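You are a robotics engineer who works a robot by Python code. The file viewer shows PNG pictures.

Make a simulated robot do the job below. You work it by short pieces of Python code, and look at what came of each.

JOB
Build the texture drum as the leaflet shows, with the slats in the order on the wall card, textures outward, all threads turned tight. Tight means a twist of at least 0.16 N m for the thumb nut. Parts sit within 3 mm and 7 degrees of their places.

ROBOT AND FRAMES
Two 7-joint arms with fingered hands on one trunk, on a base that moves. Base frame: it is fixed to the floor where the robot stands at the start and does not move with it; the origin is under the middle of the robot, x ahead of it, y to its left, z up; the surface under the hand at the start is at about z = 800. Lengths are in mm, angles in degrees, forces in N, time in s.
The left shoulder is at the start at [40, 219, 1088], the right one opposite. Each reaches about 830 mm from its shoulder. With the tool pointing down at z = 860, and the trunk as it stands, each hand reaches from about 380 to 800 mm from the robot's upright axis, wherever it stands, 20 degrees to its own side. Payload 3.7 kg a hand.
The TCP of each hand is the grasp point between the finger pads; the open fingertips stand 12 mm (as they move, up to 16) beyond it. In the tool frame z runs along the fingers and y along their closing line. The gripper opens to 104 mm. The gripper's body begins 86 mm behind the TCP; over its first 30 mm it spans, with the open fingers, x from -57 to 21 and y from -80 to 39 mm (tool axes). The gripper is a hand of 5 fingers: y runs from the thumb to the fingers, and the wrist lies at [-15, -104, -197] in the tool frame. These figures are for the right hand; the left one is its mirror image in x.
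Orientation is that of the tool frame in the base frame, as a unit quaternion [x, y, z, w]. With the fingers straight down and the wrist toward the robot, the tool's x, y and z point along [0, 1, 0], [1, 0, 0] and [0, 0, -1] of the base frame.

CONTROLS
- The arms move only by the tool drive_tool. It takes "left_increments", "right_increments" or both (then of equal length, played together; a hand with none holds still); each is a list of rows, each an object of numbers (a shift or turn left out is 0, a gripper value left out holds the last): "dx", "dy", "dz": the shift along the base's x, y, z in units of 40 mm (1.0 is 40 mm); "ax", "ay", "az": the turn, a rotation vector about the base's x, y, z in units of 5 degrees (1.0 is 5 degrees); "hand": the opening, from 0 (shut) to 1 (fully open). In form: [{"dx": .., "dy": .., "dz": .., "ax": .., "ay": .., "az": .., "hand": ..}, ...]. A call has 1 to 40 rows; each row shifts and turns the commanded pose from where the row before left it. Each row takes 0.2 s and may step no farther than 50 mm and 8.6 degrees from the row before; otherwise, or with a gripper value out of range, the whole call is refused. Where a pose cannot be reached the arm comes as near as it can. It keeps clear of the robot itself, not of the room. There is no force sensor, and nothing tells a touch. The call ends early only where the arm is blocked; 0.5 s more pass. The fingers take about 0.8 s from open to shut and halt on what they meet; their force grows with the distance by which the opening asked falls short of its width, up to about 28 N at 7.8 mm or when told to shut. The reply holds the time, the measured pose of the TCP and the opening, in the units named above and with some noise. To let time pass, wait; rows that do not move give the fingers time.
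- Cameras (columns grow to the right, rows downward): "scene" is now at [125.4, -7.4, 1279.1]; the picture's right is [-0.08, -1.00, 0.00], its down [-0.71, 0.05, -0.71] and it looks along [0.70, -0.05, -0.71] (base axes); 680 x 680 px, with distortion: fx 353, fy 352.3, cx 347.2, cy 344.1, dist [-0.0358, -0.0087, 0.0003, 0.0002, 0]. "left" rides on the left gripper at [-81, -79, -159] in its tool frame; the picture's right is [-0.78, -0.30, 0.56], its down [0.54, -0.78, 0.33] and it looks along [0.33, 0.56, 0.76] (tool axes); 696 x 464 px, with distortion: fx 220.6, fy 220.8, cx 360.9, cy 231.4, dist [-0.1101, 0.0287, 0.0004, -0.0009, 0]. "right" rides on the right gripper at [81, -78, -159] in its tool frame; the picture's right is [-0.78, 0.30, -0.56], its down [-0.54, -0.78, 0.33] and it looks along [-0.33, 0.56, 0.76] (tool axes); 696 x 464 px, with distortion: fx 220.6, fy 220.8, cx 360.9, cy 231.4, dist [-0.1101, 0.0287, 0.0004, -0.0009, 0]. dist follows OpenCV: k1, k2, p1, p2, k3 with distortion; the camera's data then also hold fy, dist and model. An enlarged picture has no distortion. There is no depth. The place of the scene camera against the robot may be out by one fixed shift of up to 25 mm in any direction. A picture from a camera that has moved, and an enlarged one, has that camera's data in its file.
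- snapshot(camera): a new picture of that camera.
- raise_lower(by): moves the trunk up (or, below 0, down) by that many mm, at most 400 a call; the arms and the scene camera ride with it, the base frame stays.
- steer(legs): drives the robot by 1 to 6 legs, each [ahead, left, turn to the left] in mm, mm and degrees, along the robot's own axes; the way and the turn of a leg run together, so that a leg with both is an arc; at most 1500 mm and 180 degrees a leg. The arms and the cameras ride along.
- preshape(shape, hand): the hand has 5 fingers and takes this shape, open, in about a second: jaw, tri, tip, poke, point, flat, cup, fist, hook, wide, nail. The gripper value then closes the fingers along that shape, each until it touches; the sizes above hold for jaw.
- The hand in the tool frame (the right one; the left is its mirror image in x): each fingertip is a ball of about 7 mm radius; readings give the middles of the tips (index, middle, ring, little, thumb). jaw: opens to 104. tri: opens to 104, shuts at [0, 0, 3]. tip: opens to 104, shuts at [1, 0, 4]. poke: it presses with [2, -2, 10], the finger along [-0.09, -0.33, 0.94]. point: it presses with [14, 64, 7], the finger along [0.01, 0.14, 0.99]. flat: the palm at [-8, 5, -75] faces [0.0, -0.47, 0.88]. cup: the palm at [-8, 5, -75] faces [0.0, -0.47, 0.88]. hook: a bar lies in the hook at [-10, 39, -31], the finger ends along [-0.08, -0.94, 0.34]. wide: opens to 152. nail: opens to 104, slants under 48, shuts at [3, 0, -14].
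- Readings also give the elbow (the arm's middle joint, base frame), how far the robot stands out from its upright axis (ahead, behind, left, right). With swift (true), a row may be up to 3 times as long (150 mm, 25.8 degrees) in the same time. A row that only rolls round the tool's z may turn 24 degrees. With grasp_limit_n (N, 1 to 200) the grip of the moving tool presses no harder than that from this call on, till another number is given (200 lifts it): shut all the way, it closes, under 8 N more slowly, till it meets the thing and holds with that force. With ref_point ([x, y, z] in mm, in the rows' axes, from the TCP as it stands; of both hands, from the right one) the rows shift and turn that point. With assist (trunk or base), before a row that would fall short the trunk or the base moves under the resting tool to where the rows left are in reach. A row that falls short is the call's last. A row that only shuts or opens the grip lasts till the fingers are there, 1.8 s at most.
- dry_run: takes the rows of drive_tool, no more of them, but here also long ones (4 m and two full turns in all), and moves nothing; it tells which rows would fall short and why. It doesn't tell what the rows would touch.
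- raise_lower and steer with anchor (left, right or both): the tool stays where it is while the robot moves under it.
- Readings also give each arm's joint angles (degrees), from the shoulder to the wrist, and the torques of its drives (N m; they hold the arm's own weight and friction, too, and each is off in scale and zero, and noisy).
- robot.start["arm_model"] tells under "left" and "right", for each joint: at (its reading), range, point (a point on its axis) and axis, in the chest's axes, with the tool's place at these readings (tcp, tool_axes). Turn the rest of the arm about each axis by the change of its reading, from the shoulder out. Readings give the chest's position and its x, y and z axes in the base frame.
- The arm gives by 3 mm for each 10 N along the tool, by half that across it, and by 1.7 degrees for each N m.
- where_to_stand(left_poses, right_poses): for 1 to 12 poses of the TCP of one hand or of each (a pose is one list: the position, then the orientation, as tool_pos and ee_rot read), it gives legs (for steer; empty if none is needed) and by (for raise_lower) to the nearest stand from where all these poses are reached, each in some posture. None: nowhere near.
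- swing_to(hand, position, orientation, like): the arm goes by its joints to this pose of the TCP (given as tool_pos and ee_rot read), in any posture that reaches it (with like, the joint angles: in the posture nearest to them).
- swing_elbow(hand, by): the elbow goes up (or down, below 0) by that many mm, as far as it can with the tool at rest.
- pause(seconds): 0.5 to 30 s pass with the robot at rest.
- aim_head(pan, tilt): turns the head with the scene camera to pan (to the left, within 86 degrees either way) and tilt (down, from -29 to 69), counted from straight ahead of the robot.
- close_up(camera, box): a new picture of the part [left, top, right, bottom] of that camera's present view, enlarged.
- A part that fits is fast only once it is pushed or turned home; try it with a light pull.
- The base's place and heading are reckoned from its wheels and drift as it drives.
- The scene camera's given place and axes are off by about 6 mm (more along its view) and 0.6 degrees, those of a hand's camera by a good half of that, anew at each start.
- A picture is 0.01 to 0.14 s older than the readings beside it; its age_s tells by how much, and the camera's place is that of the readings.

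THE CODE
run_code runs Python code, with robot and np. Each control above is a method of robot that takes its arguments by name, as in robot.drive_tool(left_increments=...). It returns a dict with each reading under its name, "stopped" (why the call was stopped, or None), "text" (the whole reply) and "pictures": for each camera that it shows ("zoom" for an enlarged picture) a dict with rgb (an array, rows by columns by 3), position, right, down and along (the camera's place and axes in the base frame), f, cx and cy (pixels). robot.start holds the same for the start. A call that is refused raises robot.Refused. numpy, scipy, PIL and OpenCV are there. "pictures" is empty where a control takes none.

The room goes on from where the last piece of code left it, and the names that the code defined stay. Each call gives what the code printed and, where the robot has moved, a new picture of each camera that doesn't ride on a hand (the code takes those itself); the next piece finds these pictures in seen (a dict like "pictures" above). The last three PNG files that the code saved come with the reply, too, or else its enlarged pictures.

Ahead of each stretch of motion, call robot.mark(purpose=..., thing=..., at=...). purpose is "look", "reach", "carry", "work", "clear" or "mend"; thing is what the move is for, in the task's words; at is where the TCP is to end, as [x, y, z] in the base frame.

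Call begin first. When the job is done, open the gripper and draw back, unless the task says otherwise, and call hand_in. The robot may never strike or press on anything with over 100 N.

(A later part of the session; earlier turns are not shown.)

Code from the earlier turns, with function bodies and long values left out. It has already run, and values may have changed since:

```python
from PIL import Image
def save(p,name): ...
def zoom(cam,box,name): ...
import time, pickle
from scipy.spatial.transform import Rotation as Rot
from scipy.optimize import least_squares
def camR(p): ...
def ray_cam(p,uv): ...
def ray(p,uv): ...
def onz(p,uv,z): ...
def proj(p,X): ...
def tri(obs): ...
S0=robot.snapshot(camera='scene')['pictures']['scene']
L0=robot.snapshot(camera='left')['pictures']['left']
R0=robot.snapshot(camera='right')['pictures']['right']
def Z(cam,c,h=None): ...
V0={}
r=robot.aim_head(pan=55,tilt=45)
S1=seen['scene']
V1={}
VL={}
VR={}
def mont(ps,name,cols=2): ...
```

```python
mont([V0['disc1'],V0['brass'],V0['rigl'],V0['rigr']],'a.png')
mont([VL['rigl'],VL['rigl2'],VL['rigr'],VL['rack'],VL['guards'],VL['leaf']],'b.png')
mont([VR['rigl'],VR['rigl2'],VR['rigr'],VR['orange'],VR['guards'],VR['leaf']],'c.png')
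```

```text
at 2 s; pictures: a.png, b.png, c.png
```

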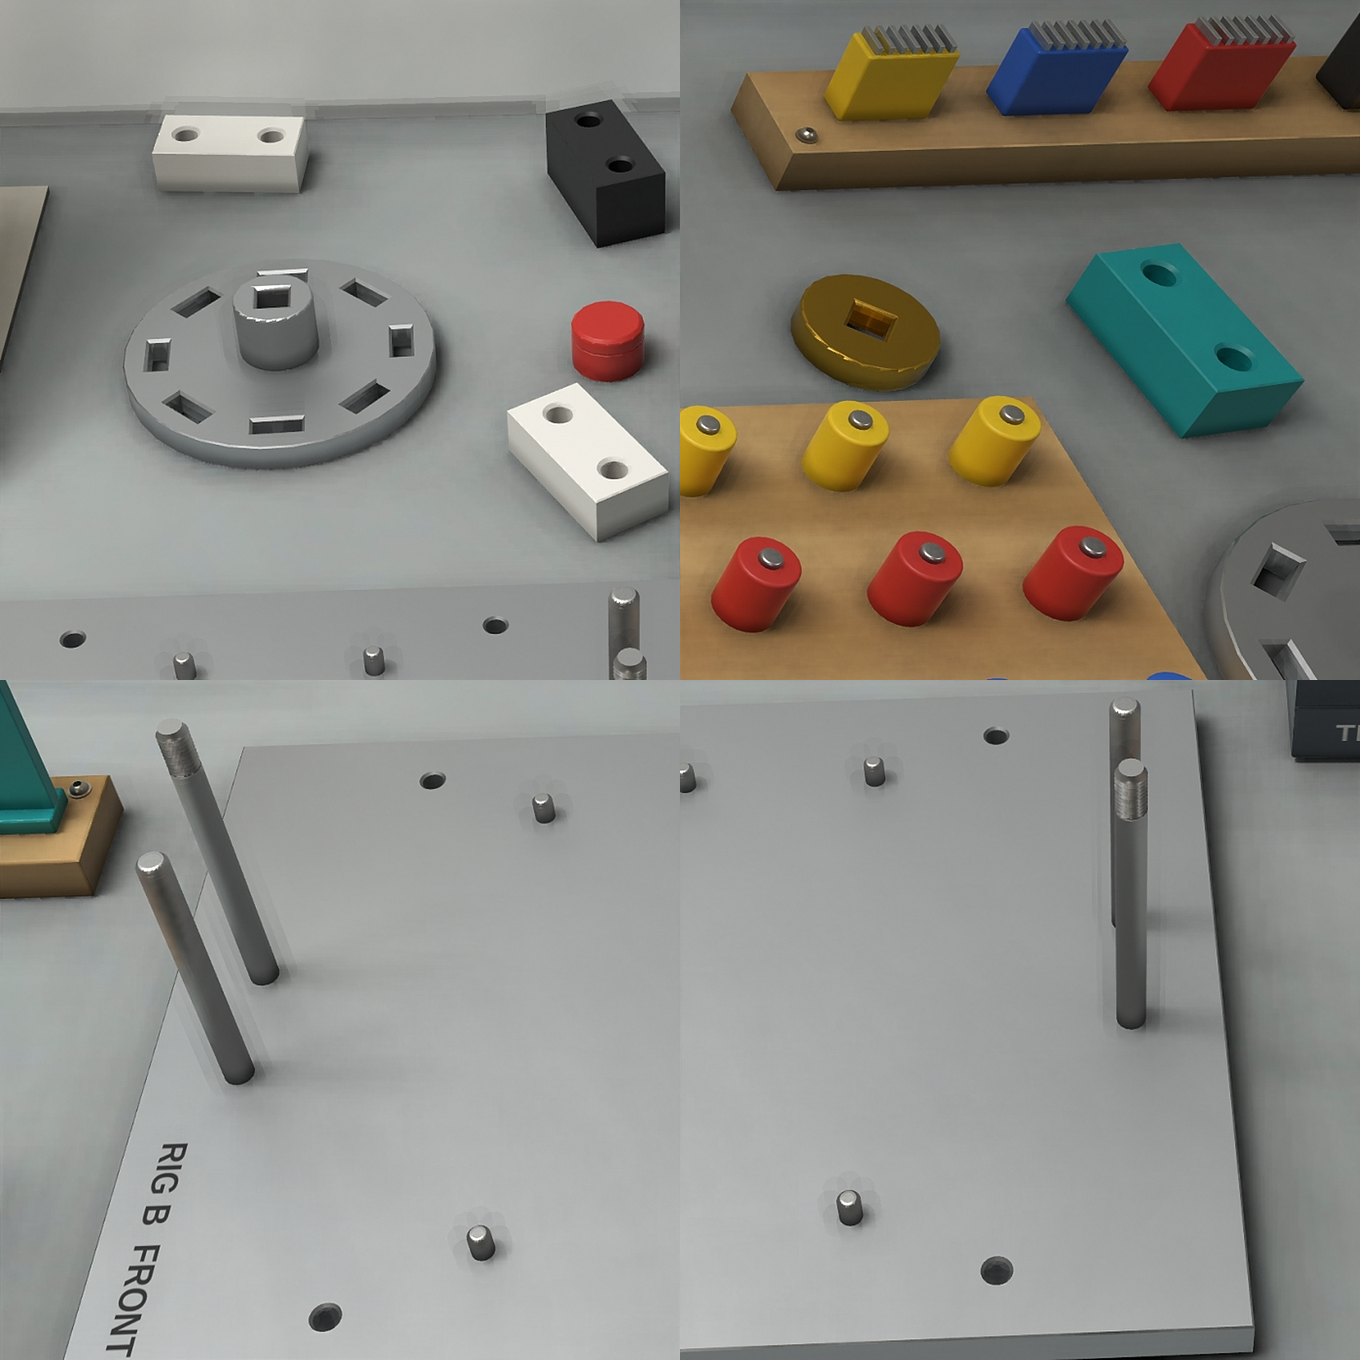

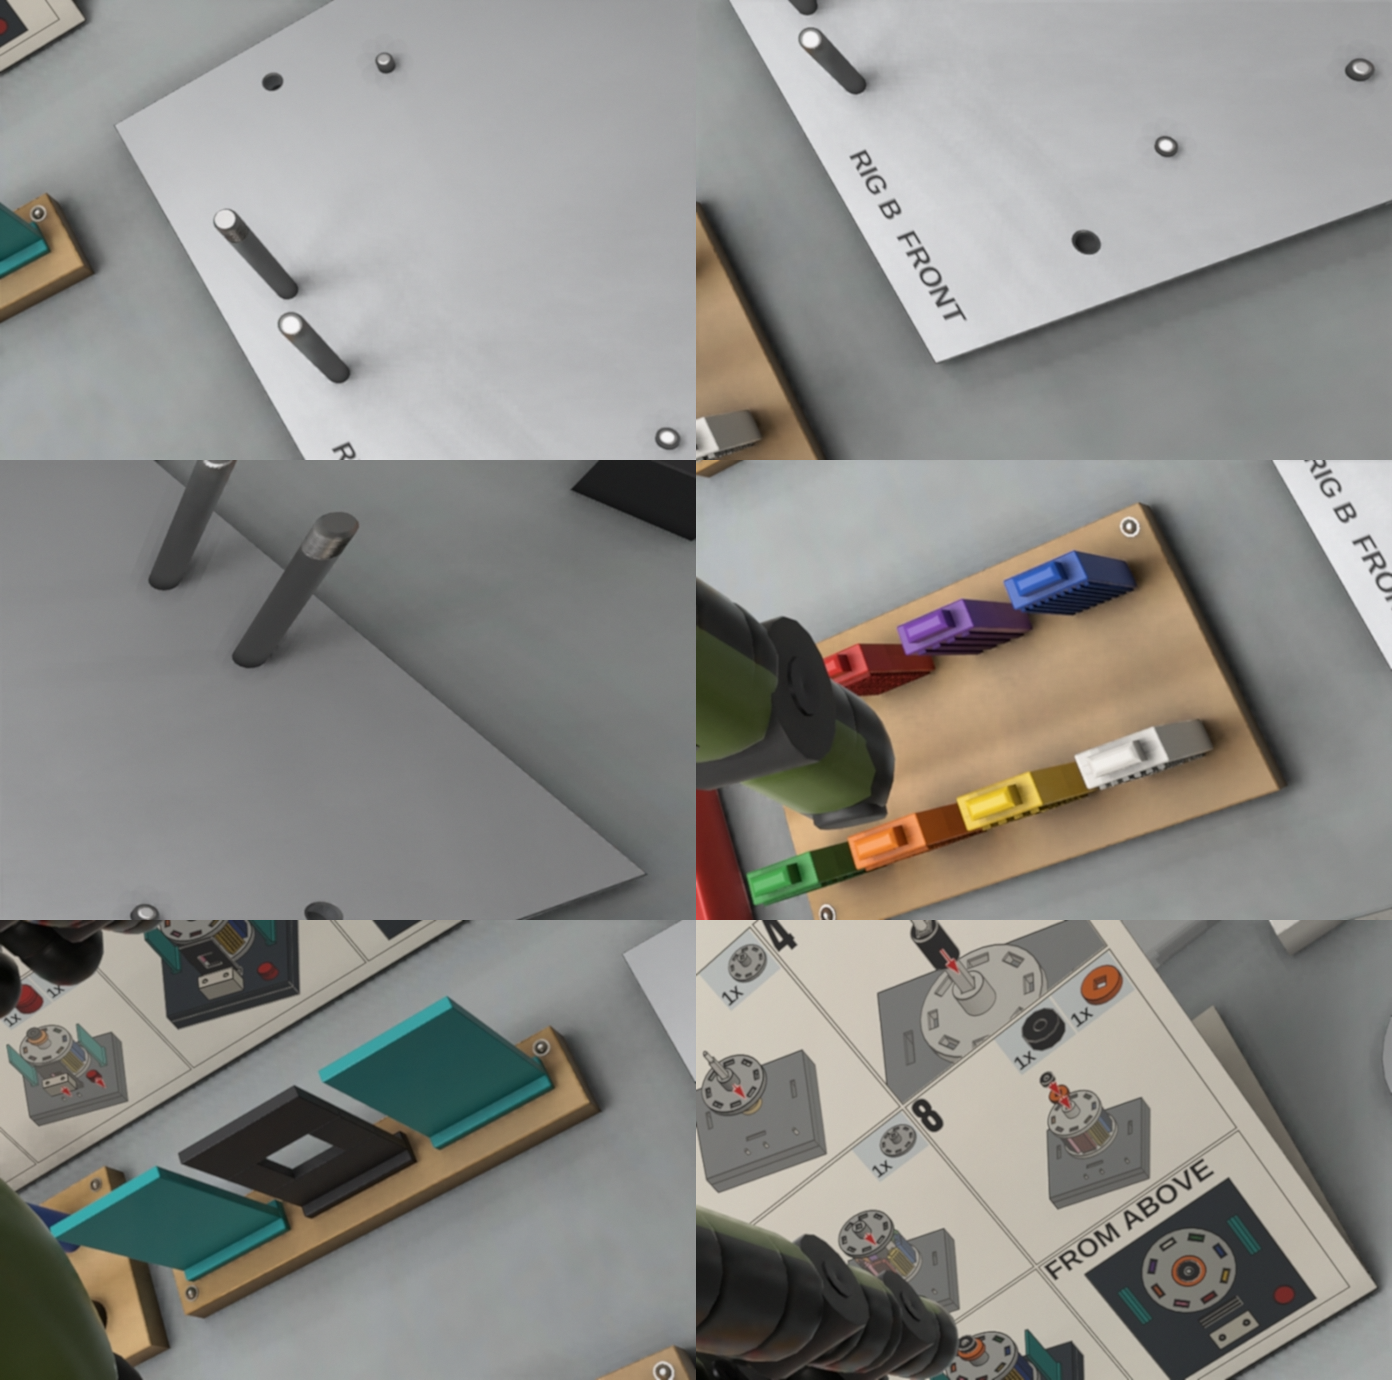

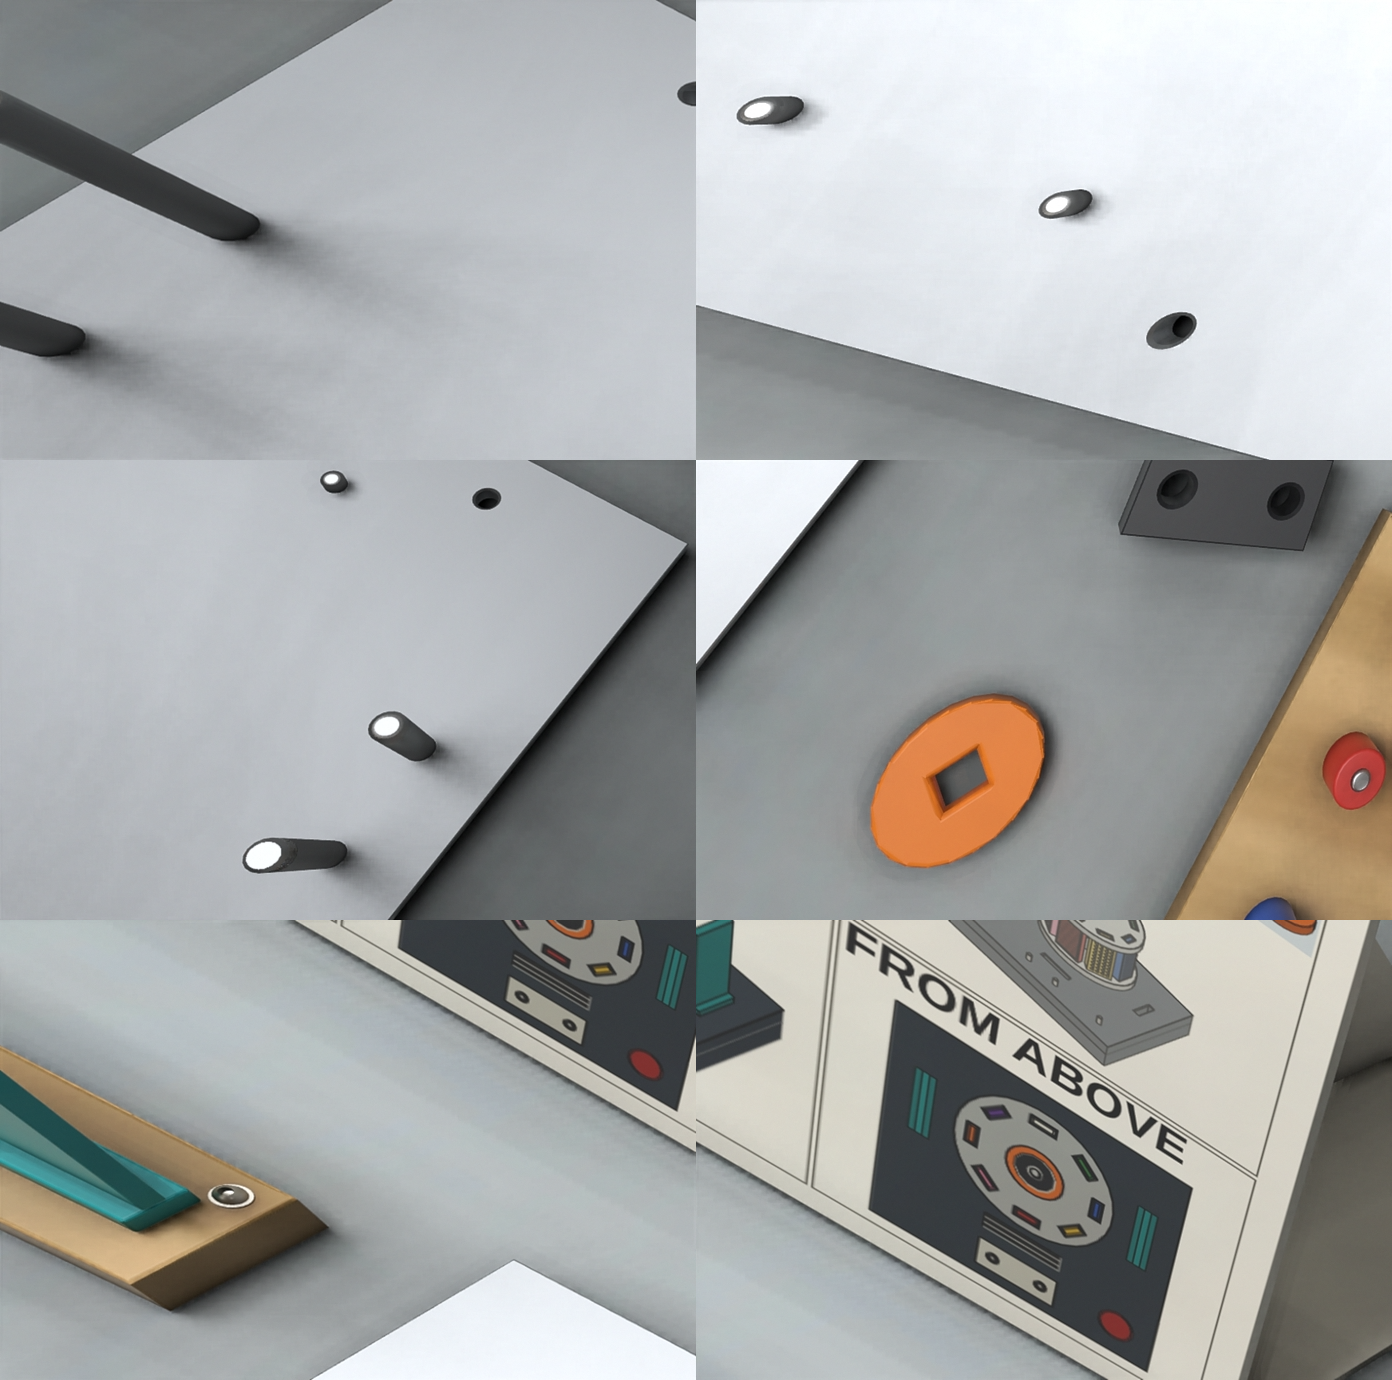

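```python
mont([V1['rack'],V1['guards'],V1['disc1'],V1['rigl']],'a.png')
mont([V0['disc2'],V0['orange'],V0['blocks'],V0['rhand']],'b.png')
mont([VR['disc2'],VR['blocks'],VR['rigb'],VL['leaf2']],'c.png')
```

```text
at 2 s; pictures: a.png, b.png, c.png
```

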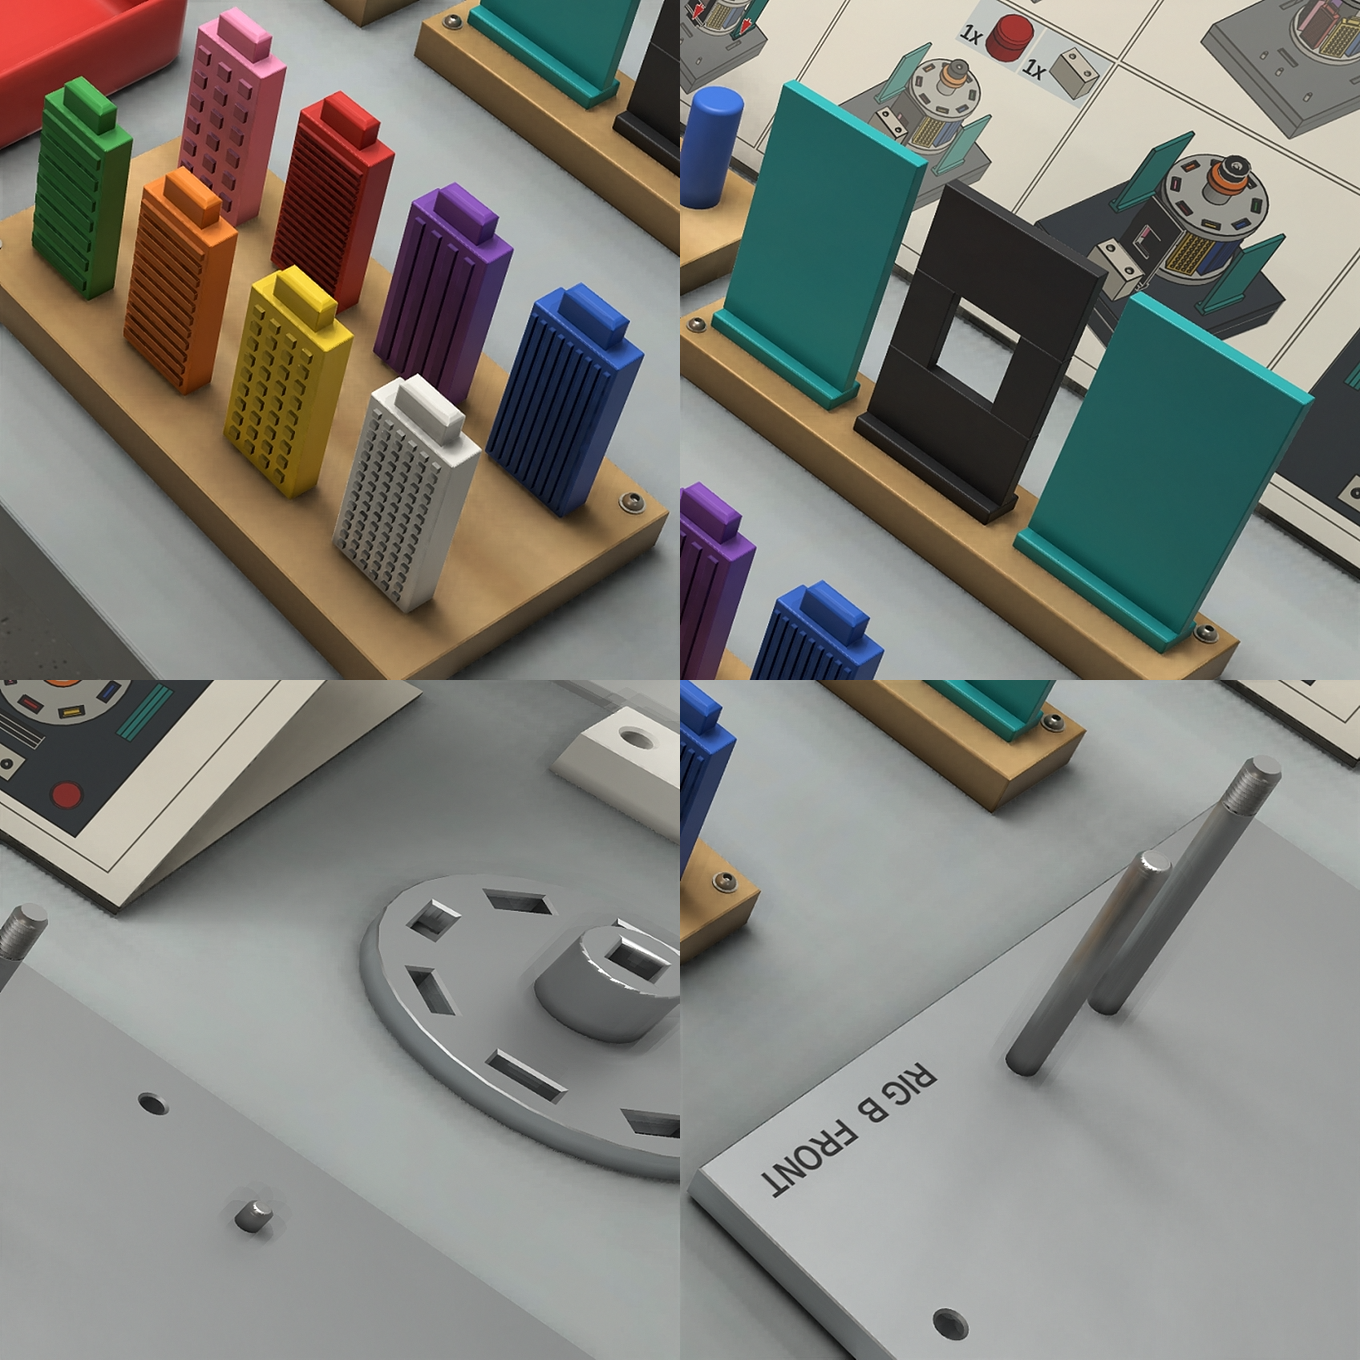

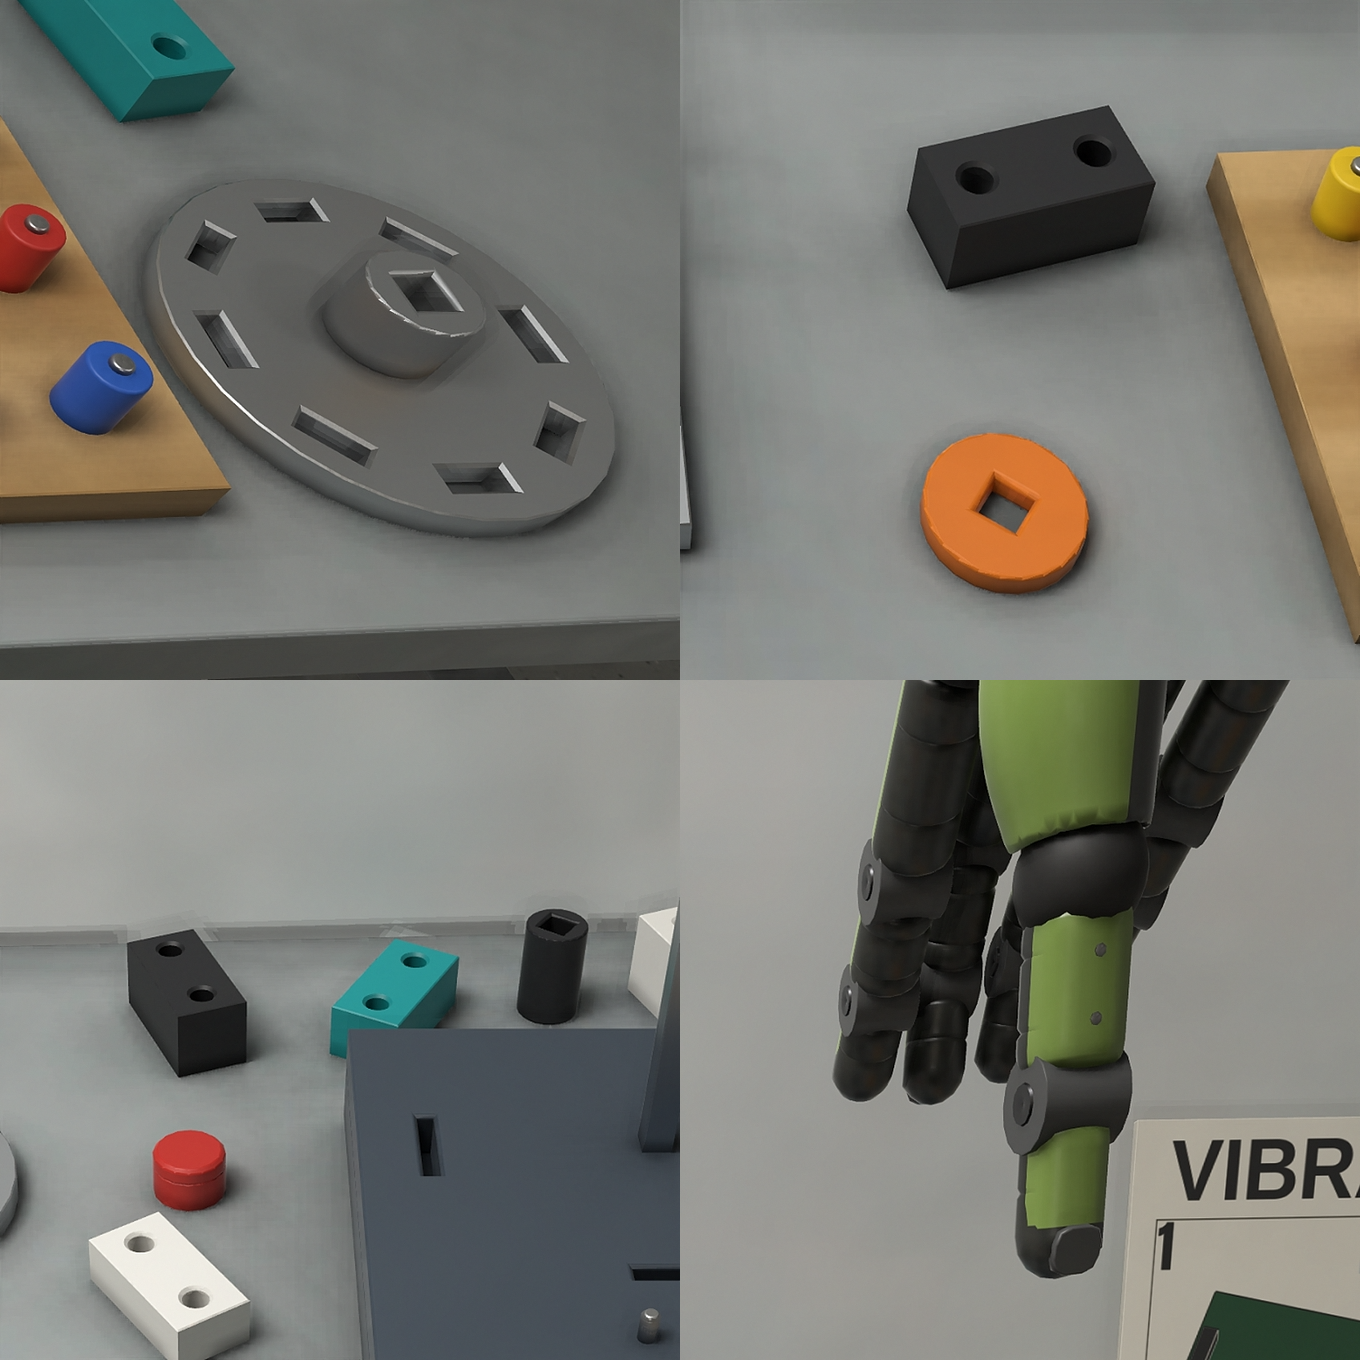

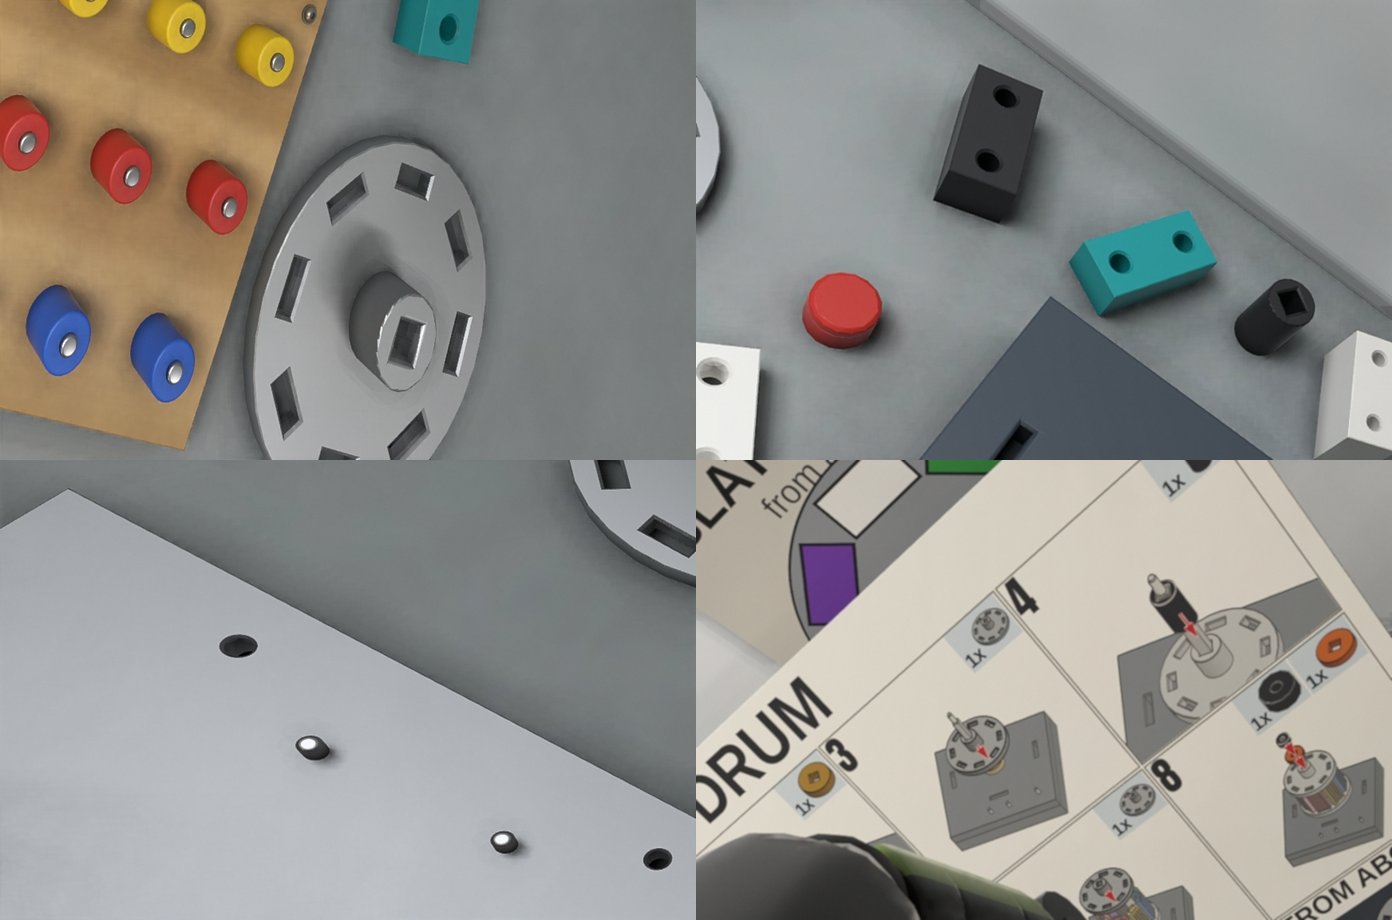

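```python
for v in list(V0.values())+list(V1.values())+[S0,S1]: v['cam']='scene'; v['hd']=0.2; v['stand']=0
for v in list(VL.values())+[L0]: v['cam']='left'; v['stand']=0
for v in list(VR.values())+[R0]: v['cam']='right'; v['stand']=0
OBS=[]
def add(v,**k):
    for n,uv in k.items(): OBS.append((n,v,np.array(uv,float)))
add(V0['shaft'],tip=(351,165),bBR=(529,422))
add(V0['base'],pin1=(304,383),pin2=(417,383),pin3=(598,367),bFL=(31,458),w3b=(382,36))
add(V0['disc1'],w1a=(184,134),w1b=(270,136),k1a=(588,120),k1b=(620,166),red=(608,320),w2a=(557,414),w2b=(613,469),hub1=(272,297))
add(V0['brass'],brass=(191,317),t2a=(479,273),t2b=(553,358),y2=(28,424),y3=(181,419),y4=(332,414),r2=(91,557),r3=(252,552),r4=(414,547))
add(V0['rigl'],PLB=(172,46),PLF=(151,180),hBL=(432,100),pBL=(542,119),pFL=(478,553),hFL=(325,637),cBL=(244,67),gsR=(78,105))
add(V0['rigr'],pBR=(194,83),hBR=(316,56),PRB=(446,25),PRF=(451,87),pFR=(169,517),hFR=(317,590),cFR=(573,646),cBR=(513,10))
add(V0['disc2'],b4=(122,363),hub2=(428,291))
add(V0['orange'],k2a=(295,177),k2b=(413,152),orange=(327,503))
add(V0['blocks'],t1a=(413,280),t1b=(376,322),spacer=(557,244),bBL=(349,349))
add(V0['rack2'],sblue=(419,140),spurple=(237,147),sred=(50,152),swhite=(317,337),syellow=(118,344),rsR=(621,245))
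add(VL['shaft'],tip=(397,17),bBR=(452,158),w3a=(77,241),w3b=(169,243))
add(VL['base'],pin1=(246,235),pin2=(394,155))
add(VL['disc1'],w1a=(31,184),w1b=(89,144),red=(489,116),w2a=(517,214),w2b=(611,230),hub1=(224,267),hBR=(625,413))
add(VL['blocks'],k1a=(73,397),k1b=(130,412),t1a=(267,269),t1b=(267,323),spacer=(391,152),bBL=(297,359))
add(VL['rigl'],hBL=(272,81),pBL=(384,59),PLB=(225,219),PLF=(290,324),cBL=(115,125))
add(VL['rigl2'],pFL=(470,145),pFR=(665,67),hFL=(390,242),cFL=(240,362))
add(VL['rigr'],PRF=(337,65),cFR=(644,413))
add(VL['rack'],rsR=(433,66),sblue=(340,119),spurple=(229,167),swhite=(416,305),syellow=(294,343),sorange=(181,386),sgreen=(79,424))
add(VL['guards'],gsR=(541,127),gsL=(191,373))
add(VL['leaf'],ldot=(588,374),lc=(492,351))
add(VR['shaft'],tip=(455,205),bBL=(170,26),bBR=(551,304),w3a=(505,88),w3b=(499,154))
add(VR['base'],pin1=(306,204),pin2=(387,252),pin3=(520,313),bFL=(44,139))
add(VR['disc1'],hub1=(319,162),w2a=(473,423))
add(VR['brass'],brass=(322,190),t2a=(498,251),t2b=(481,346),y2=(104,308),y3=(205,346),y4=(300,383))
add(VR['rigl2'],pFL=(62,110),pFR=(361,204),hFR=(475,330))
add(VR['rigr'],hBR=(486,38),cBR=(687,83),PRB=(385,266),PRF=(263,395))
add(VR['orange'],k2a=(481,29),k2b=(590,40),orange=(263,322))
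add(VR['guards'],gsR=(229,273))
add(VR['leaf'],ldot=(419,406),lc=(338,251))
add(VR['disc2'],b4=(175,373),r2=(27,141),r3=(132,176),r4=(230,208),hub2=(407,344))
add(VR['blocks'],k1a=(309,96),k1b=(292,160),t1a=(487,241),t1b=(424,262),spacer=(596,302),red=(148,303))
add(VR['rigb'],cBL=(69,29),hBL=(238,186),pBL=(308,284),pBR=(503,380))
add(V1['rack'],rsR=(632,497),sblue=(598,303),spurple=(468,201),sred=(353,109),swhite=(432,395),syellow=(307,285),sorange=(193,186),sgreen=(90,95))
add(V1['guards'],gsL=(17,321),gsR=(527,629))
add(V1['disc1'],ldot=(67,114),w1a=(639,58),hBL=(153,424),pBL=(262,526),hub1=(640,278))
add(V1['rigl'],PLB=(585,85),PLF=(476,180),hFL=(271,644),cFL=(17,488))
CAL=dict(scene=np.zeros(9),left=np.zeros(6),right=np.zeros(6))
def corr(v,cal=None):
    cal=cal or CAL; c=cal[v['cam']]; R=camR(v)
    U,_,Vt=np.linalg.svd(R); R=U@Vt
    q={k:v[k] for k in v}
    pos=np.array(v['position'],float)+R.T@c[:3]
    if v['cam']=='scene': pos=pos+Rot.from_euler('z',v['hd'],degrees=True).apply(c[6:9])
    R2=Rot.from_rotvec(np.radians(c[3:6])).as_matrix().T@R
    q['position']=pos; q['right'],q['down'],q['along']=R2
    return q
LEVEL=[['hBL','hBR','hFL','hFR','cBL','cBR','cFL','cFR'],['bBL','bBR','bFL'],['pBL','pBR','pFL','pFR'],['sblue','spurple','sred','swhite','syellow','sorange','sgreen'],['hub1','hub2'],['w1a','w1b','w2a','w2b'],['k1a','k1b','k2a','k2b'],['t1a','t1b','t2a','t2b'],['y2','y3','y4','r2','r3','r4','b4']]
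def BA():
    names=sorted({o[0] for o in OBS}); idx={n:i for i,n in enumerate(names)}
    X0=np.array([tri([(corr(v),uv) for m,v,uv in OBS if m==n])[0] for n in names])
    views=[];grp={}
    for n,v,uv in OBS:
        grp.setdefault(id(v),(v,[],[])); grp[id(v)][1].append(idx[n]); grp[id(v)][2].append(uv)
    def f(x):
        cal=dict(scene=x[:9],left=x[9:15],right=x[15:21]); X=x[21:].reshape(-1,3); r=[]
        for v,ii,uv in grp.values(): r.append((np.atleast_2d(proj(corr(v,cal),X[ii]))-np.array(uv)).ravel()/1.2)
        for L in LEVEL:
            z=X[[idx[n] for n in L],2]; r.append((z-z.mean())/0.2)
        r.append(x[:21]/np.array([3.5,3.5,5,.35,.35,.35,12,12,12]+[2,2,3,.22,.22,.22]*2))
        return np.concatenate(r)
    s=least_squares(f,np.r_[CAL['scene'],CAL['left'],CAL['right'],X0.ravel()],loss='soft_l1')
    x=s.x; cal=dict(scene=x[:9],left=x[9:15],right=x[15:21]); P=dict(zip(names,x[21:].reshape(-1,3)))
    C=np.linalg.inv(s.jac.T@s.jac); sd=np.sqrt(np.diag(C))
    e=[(np.linalg.norm(proj(corr(v,cal),P[n])-uv),n,v['cam']) for n,v,uv in OBS]
    print('rms',np.sqrt(np.mean([a[0]**2 for a in e])),[(round(a,1),b,c) for a,b,c in sorted(e)[::-1][:8]])
    print(cal); print('sd',sd[:21],sd[21+3*idx['tip']:][:3])
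    return cal,P
CAL,P=BA()
for n in P: print(n,P[n],end='; ')
```

```text
rms 1.0415124672007199 [(np.float64(5.8), 'swhite', 'left'), (np.float64(3.3), 'spurple', 'scene'), (np.float64(2.9), 'sblue', 'scene'), (np.float64(2.4), 'w1a', 'scene'), (np.float64(2.4), 'swhite', 'scene'), (np.float64(2.3), 'hFL', 'scene'), (np.float64(2.0), 'sred', 'scene'), (np.float64(1.8), 'tip', 'right')]
{'scene': array([  4.31,   1.3 ,  -0.14,   0.06,  -0.38,   0.04, -10.63,   5.52, -15.86]), 'left': array([ 1.73,  0.35,  0.34,  0.  , -0.33,  0.18]), 'right': array([ 0.43, -1.87, -1.87,  0.1 ,  0.15,  0.06])}
sd [0.69 3.09 3.23 0.06 0.12 0.12 4.86 2.34 4.8  2.42 1.91 2.29 0.11 0.11 0.14 1.95 2.21 2.66 0.13 0.11 0.13] [4.28 3.37 4.79]
PLB [504.49 170.01 902.08]; PLF [469.65 171.05 890.72]; PRB [497.6  -32.68 890.4 ]; PRF [463.49 -31.64 902.43]; b4 [ 352.23 -365.15  829.58]; bBL [ 760.87 -104.65  831.53]; bBR [ 745.78 -305.72  831.48]; bFL [569.89 -90.3  831.45]; brass [ 501.46 -365.96  803.3 ]; cBL [598.39 192.28 805.48]; cBR [590.66 -60.54 805.47]; cFL [376.2  198.94 805.48]; cFR [368.85 -53.86 805.44]; gsL [563.84 426.96 810.29]; gsR [580.19 238.18 810.  ]; hBL [578.74 131.46 805.55]; hBR [574.84   1.74 805.49]; hFL [392.38 136.87 805.55]; hFR [388.21   7.2  805.54]; hub1 [726.23  74.84 824.36]; hub2 [ 370.66 -465.28  824.31]; k1a [840.87 -43.29 819.21]; k1b [807.73 -53.62 819.19]; k2a [ 457.54 -140.88  819.22]; k2b [ 464.24 -174.79  819.14]; lc [684.47 238.72 844.82]; ldot [666.   212.45 815.52]; orange [ 371.39 -132.75  799.88]; pBL [560.27  95.37 813.63]; pBR [558.25  38.23 813.53]; pFL [408.35  99.94 813.58]; pFR [406.78  43.12 813.6 ]; pin1 [ 585.72 -175.19  841.72]; pin2 [ 582.85 -209.41  842.03]; pin3 [ 584.   -265.52  843.45]; r2 [ 399.93 -281.47  829.53]; r3 [ 398.3  -324.01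  829.54]; r4 [ 396.71 -366.84  829.52]; red [720.87 -42.9  810.6 ]; rsR [451.07 254.82 810.07]; sblue [436.56 275.84 877.64]; sgreen [383.03 410.42 877.7 ]; sorange [382.02 366.66 877.67]; spacer [ 829.36 -194.72  830.06]; spurple [437.74 320.33 877.63]; sred [439.38 364.94 877.67]; swhite [379.89 278.18 877.68]; syellow [381.34 322.35 877.66]; t1a [ 835.22 -140.25  812.89]; t1b [ 806.42 -121.38  812.87]; t2a [ 504.27 -454.51  812.85]; t2b [ 469.87 -457.41  812.82]; tip [ 683.15 -199.98  967.83]; w1a [859.27 117.   809.38]; w1b [855.68  83.22 809.37]; w2a [671.77 -22.37 809.34]; w2b [641.62 -39.26 809.35]; w3a [ 835.13 -246.35  825.11]; w3b [ 801.93 -256.77  825.15]; y2 [ 444.28 -282.88  829.54]; y3 [ 442.87 -325.49  829.52]; y4 [ 441.33 -367.88  829.54];
at 2 s; pictures: none, as the robot has not moved
```

```python
AM=robot.start['arm_model']
def _rot(a,t):
    K=np.array([[0,-a[2],a[1]],[a[2],0,-a[0]],[-a[1],a[0],0]]); return np.eye(3)+np.sin(t)*K+(1-np.cos(t))*K@K
ARM={h:dict(at=np.array(m['at']),rng=np.array(m['range']),pt=np.array(m['point']),ax=np.array(m['axis'])/np.linalg.norm(m['axis'],axis=1)[:,None],tcp=np.array(m['tcp']),R=Rot.from_matrix(np.array(m['tool_axes']).T).as_matrix()) for h,m in AM.items()}
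def fk(h,q):
    m=ARM[h]; R=np.eye(3); t=np.zeros(3); pts=[];axs=[]
    for i in range(7):
        pts.append(R@m['pt'][i]+t); axs.append(R@m['ax'][i])
        Ri=_rot(m['ax'][i],np.radians(q[i]-m['at'][i])); t=R@(m['pt'][i]-Ri@m['pt'][i])+t; R=R@Ri
    return R@m['tcp']+t,R@m['R'],np.array(pts),np.array(axs)
RDOWN=np.array([[0,1,0],[1,0,0],[0,0,-1.]])
def Rz(a): return Rot.from_euler('z',a,degrees=True).as_matrix()
def Rtool(psi,tilt=0,pitch=0):
    return Rz(psi)@RDOWN@Rot.from_euler('y',tilt,degrees=True).as_matrix()@Rot.from_euler('x',pitch,degrees=True).as_matrix()
def ik(h,p,R,q0,it=60,margin=3,center=0.0):
    m=ARM[h]; q=np.array(q0,float); lo=m['rng'][:,0]+margin; hi=m['rng'][:,1]-margin
    for k in range(it):
        P_,R_,pts,axs=fk(h,q)
        e=np.r_[(p-P_)/300,Rot.from_matrix(R@R_.T).as_rotvec()]
        if np.linalg.norm(e)<2e-4 and (center==0 or k>25): break
        J=np.vstack([np.cross(axs,P_-pts).T/300,axs.T])
        W=np.ones(7)
        for rep in range(3):
            Jw=J*W; Ji=Jw.T@np.linalg.inv(Jw@Jw.T+1e-3*np.eye(6)); dq=Ji@e
            if center and k<20:
                u=(q-(lo+hi)/2)/((hi-lo)/2); g=-center*u**5*W; dq=dq+g-Ji@(Jw@g)
            n=np.abs(dq).max()
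            if n>0.35: dq*=0.35/n
            qn=q+np.degrees(dq); bad=((qn<lo)|(qn>hi))&(W>0)&((np.abs(q-lo)<1e-6)|(np.abs(q-hi)<1e-6))
            if not bad.any(): break
            W[bad]=0
        q=np.clip(qn,lo,hi)
    P_,R_,pts,axs=fk(h,q); err=np.linalg.norm(np.r_[(p-P_),300*Rot.from_matrix(R@R_.T).as_rotvec()])
    return q,err,pts[3]
def tochest(p,R,st):
    x,y,hd,z=st; Q=Rz(-hd); return Q@(np.array(p,float)-np.array([x,y,z]))-np.array([2,2,0]),Q@R
def marg(h,q): r=ARM[h]['rng']; return np.minimum(q-r[:,0],r[:,1]-q).min()
def sweep(h,p,st,tilt=0,step=15):
    out={}
    pc,Rc=tochest(p,Rtool(0,tilt),st); q0,e,el=ik(h,pc,Rc,ARM[h]['at'],100,center=0.3); out[0]=(q0,e,el)
    for s in (1,-1):
        q=q0
        for a in range(step,226,step):
            pc,Rc=tochest(p,Rtool(s*a,tilt),st); q,e,el=ik(h,pc,Rc,q,center=0.3)
            if e>2: break
            out[s*a]=(q,e,el)
    return out
t0=time.time()
for st in [(130,0,0,1087),(130,0,0,1230),(130,-100,0,1230),(130,-100,-20,1230),(130,-200,0,1230)]:
    for n,p in dict(rack=(410,340,865),drum=(683,-200,900)).items():
        o=sweep('left',p,st); print(st,n,min(o),max(o),round(o[0][1],1), o[min(o)][0],o[max(o)][0])
print(time.time()-t0)
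S0c=corr(S0); print('table edge',onz(S0c,[(5,497),(340,488),(675,473)],794),'wall',onz(S0c,[(250,258),(470,254)],794))
```

```text
(130, 0, 0, 1087) rack 0 0 40.7 [ 87.3  110.21 -94.63 141.    68.18 -54.17  36.36] [ 87.3  110.21 -94.63 141.    68.18 -54.17  36.36]
(130, 0, 0, 1087) drum -75 0 13.8 [ 85.25 -15.65 -73.58  36.29  89.4  -63.24 -27.7 ] [ 94.51 -20.   -96.07  50.07  62.54 -75.71  76.62]
(130, 0, 0, 1230) rack -165 15 0.0 [-63.   143.89   5.43 104.45 -32.64  53.53  21.37] [ 26.75  91.39 -78.17 141.     3.16 -58.56 100.33]
(130, 0, 0, 1230) drum -75 0 40.9 [ 74.91 -20.   -89.9   23.69 103.3  -48.61 -41.29] [  76.86  -20.   -101.59   44.65   48.91  -67.67   81.5 ]
(130, -100, 0, 1230) rack -225 120 0.0 [  70.94   74.1  -101.79  112.6  -108.82  101.72   -1.82] [  36.84   74.8   -64.9   118.21   55.65 -108.7   163.92]
(130, -100, 0, 1230) drum -105 30 0.0 [ 74.44 -18.3  -60.37   7.51  91.77 -75.5  -88.14] [ 70.5  -14.59 -87.09  52.16  33.74 -90.01  98.98]
(130, -100, -20, 1230) rack -225 135 0.0 [  -9.9   108.27  -47.45  122.77 -101.66   69.07    6.6 ] [ 118.74  118.46 -144.    122.79   56.03 -111.1   169.  ]
(130, -100, -20, 1230) drum -150 90 0.0 [  74.33    1.33  -66.41   14.85   96.45  -98.38 -117.85] [  78.68   -7.49  -99.79   31.83   72.73 -108.43  149.36]
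(130, -200, 0, 1230) rack -225 150 0.0 [  60.43   82.02  -89.56  101.08 -114.27   97.15  -20.89] [  43.7    79.08  -68.2    94.36   70.85 -103.09  166.54]
(130, -200, 0, 1230) drum -120 75 0.0 [  73.21   -6.04  -63.02   16.49   94.56  -88.89 -102.2 ] [  76.38  -13.02  -95.59   41.8    55.24 -103.3   130.71]
3.6783499717712402
table edge [[ 319.64  451.82  794.  ]
 [ 308.42   -8.45  794.  ]
 [ 285.72 -482.49  794.  ]] wall [[ 901.68  182.55  794.  ]
 [ 877.09 -370.96  794.  ]]
at 2 s; pictures: none, as the robot has not moved
```

```python
robot.mark(purpose='reach',thing='brass washer',at=[501,-366,802])
r=robot.preshape(shape='nail',hand='right'); print(r['right_fingertips'],r['right_width'],r['right_tool_pos'])
r=robot.preshape(shape='tip',hand='left'); print(r['left_fingertips'],r['left_width'],r['left_tool_pos'])
r=robot.aim_head(pan=0,tilt=45); LAST=r
print(r['text'])
S2=r['pictures']['scene']
a=Z('scene',proj(S2,np.array(r['right_tool_pos'])+[0,0,50]),90); b=Z('scene',proj(S2,np.array(r['left_tool_pos'])+[0,0,50]),110)
mont([b,a],'a.png')
mont([Z('left',(300,270),130),Z('right',(400,270),130)],'b.png')
```

```text
[[1.1, 57.9, 2.9], [-8.7, -3.9, -45.5], [-24.9, -6.6, -52.3], [-36.4, -8.6, -56.5], [-0.3, -59.3, 1.7]] 103.0 [563.9, -172.1, 1138.2]
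[[-1.7, 57.7, 3.2], [8.4, -4.8, -45.6], [25.3, -8.4, -49.7], [36.9, -9.6, -55.4], [0.0, -59.1, 2.4]] 103.3 [442.8, 228.7, 1132.7]
t: 5.1
left_tool_pos: [442.9, 228.7, 1132.7]
left_ee_rot: [0.707, 0.708, -0.001, 0.0]
left_width: 104.0
left_shape: tip
left_fingertips: [[0.1, 58.3, 2.1], [9.3, -3.1, -46.8], [25.3, -6.8, -55.7], [36.4, -7.9, -62.5], [-0.1, -59.6, 1.5]]
left_joint angles: [101.4, 49.7, -53.3, 109.5, 79.5, -110.6, 52.7]
left_joint torques: [10.12, -1.02, 5.23, -2.23, -0.41, 0.87, 0.01]
left_elbow: [250.9, 451.7, 1139.9]
right_tool_pos: [563.9, -172.2, 1138.1]
right_ee_rot: [0.707, 0.708, -0.001, -0.001]
right_width: 103.9
right_shape: nail
right_fingertips: [[0.4, 58.3, 2.0], [-9.3, -3.4, -46.7], [-24.9, -8.3, -55.4], [-35.5, -8.2, -62.3], [0.3, -60.3, 2.3]]
right_joint angles: [106.8, 33.3, -67.4, 82.1, -108.3, 98.3, -135.9]
right_joint torques: [16.28, -0.98, 4.63, 0.77, -0.37, -0.63, 0.12]
right_elbow: [302.2, -378.0, 1175.1]
trunk travel left (down, up): [-325.0, 146.0]
robot x, y, heading: [0.5, -0.9, 0.2]
stands out: [631.0, 386.0, 529.0, 454.0]
chest position: [2.6, 1.1, 1086.6]
chest axes: [[1.0, 0.0, -0.002], [0.0, 1.0, -0.0004], [0.002, 0.0004, 1.0]]
head pan, tilt: [0.1, 45.0]
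Traceback (most recent call last):
  File "code14", line 7, in <module>
    S2=r['pictures']['scene']
       ~~~~~~~~~~~~~^^^^^^^^^
KeyError: 'scene'
at 5 s; pictures: scene
```

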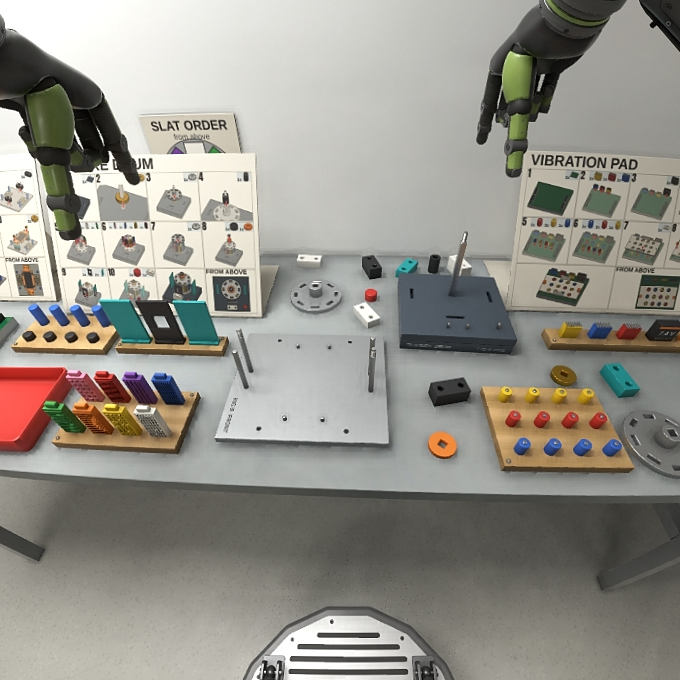

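```python
STAND=0
def tag(p,cam):
    p['cam']=cam; p['stand']=STAND; p['hd']=LAST['robot x, y, heading'][2]
    if cam!='scene': p['tcp']=np.array(LAST[cam+'_tool_pos']); p['Rt']=Rot.from_quat(LAST[cam+'_ee_rot']).as_matrix()
    return p
def snap(cam): return tag(robot.snapshot(camera=cam)['pictures'][cam],cam)
def ZZ(cam,X,h=None,s=None):
    s=s or snap(cam); return tag(Z(cam,proj(corr(s),X),h),cam)
S2=snap('scene')
a=ZZ('scene',np.array(r['right_tool_pos'])+[0,0,50],90); b=ZZ('scene',np.array(r['left_tool_pos'])+[0,0,50],110)
mont([b,a],'a.png')
mont([Z('left',(300,270),130),Z('right',(400,270),130),snap('left'),snap('right')],'b.png')
```

```text
at 5 s; pictures: a.png, b.png
```

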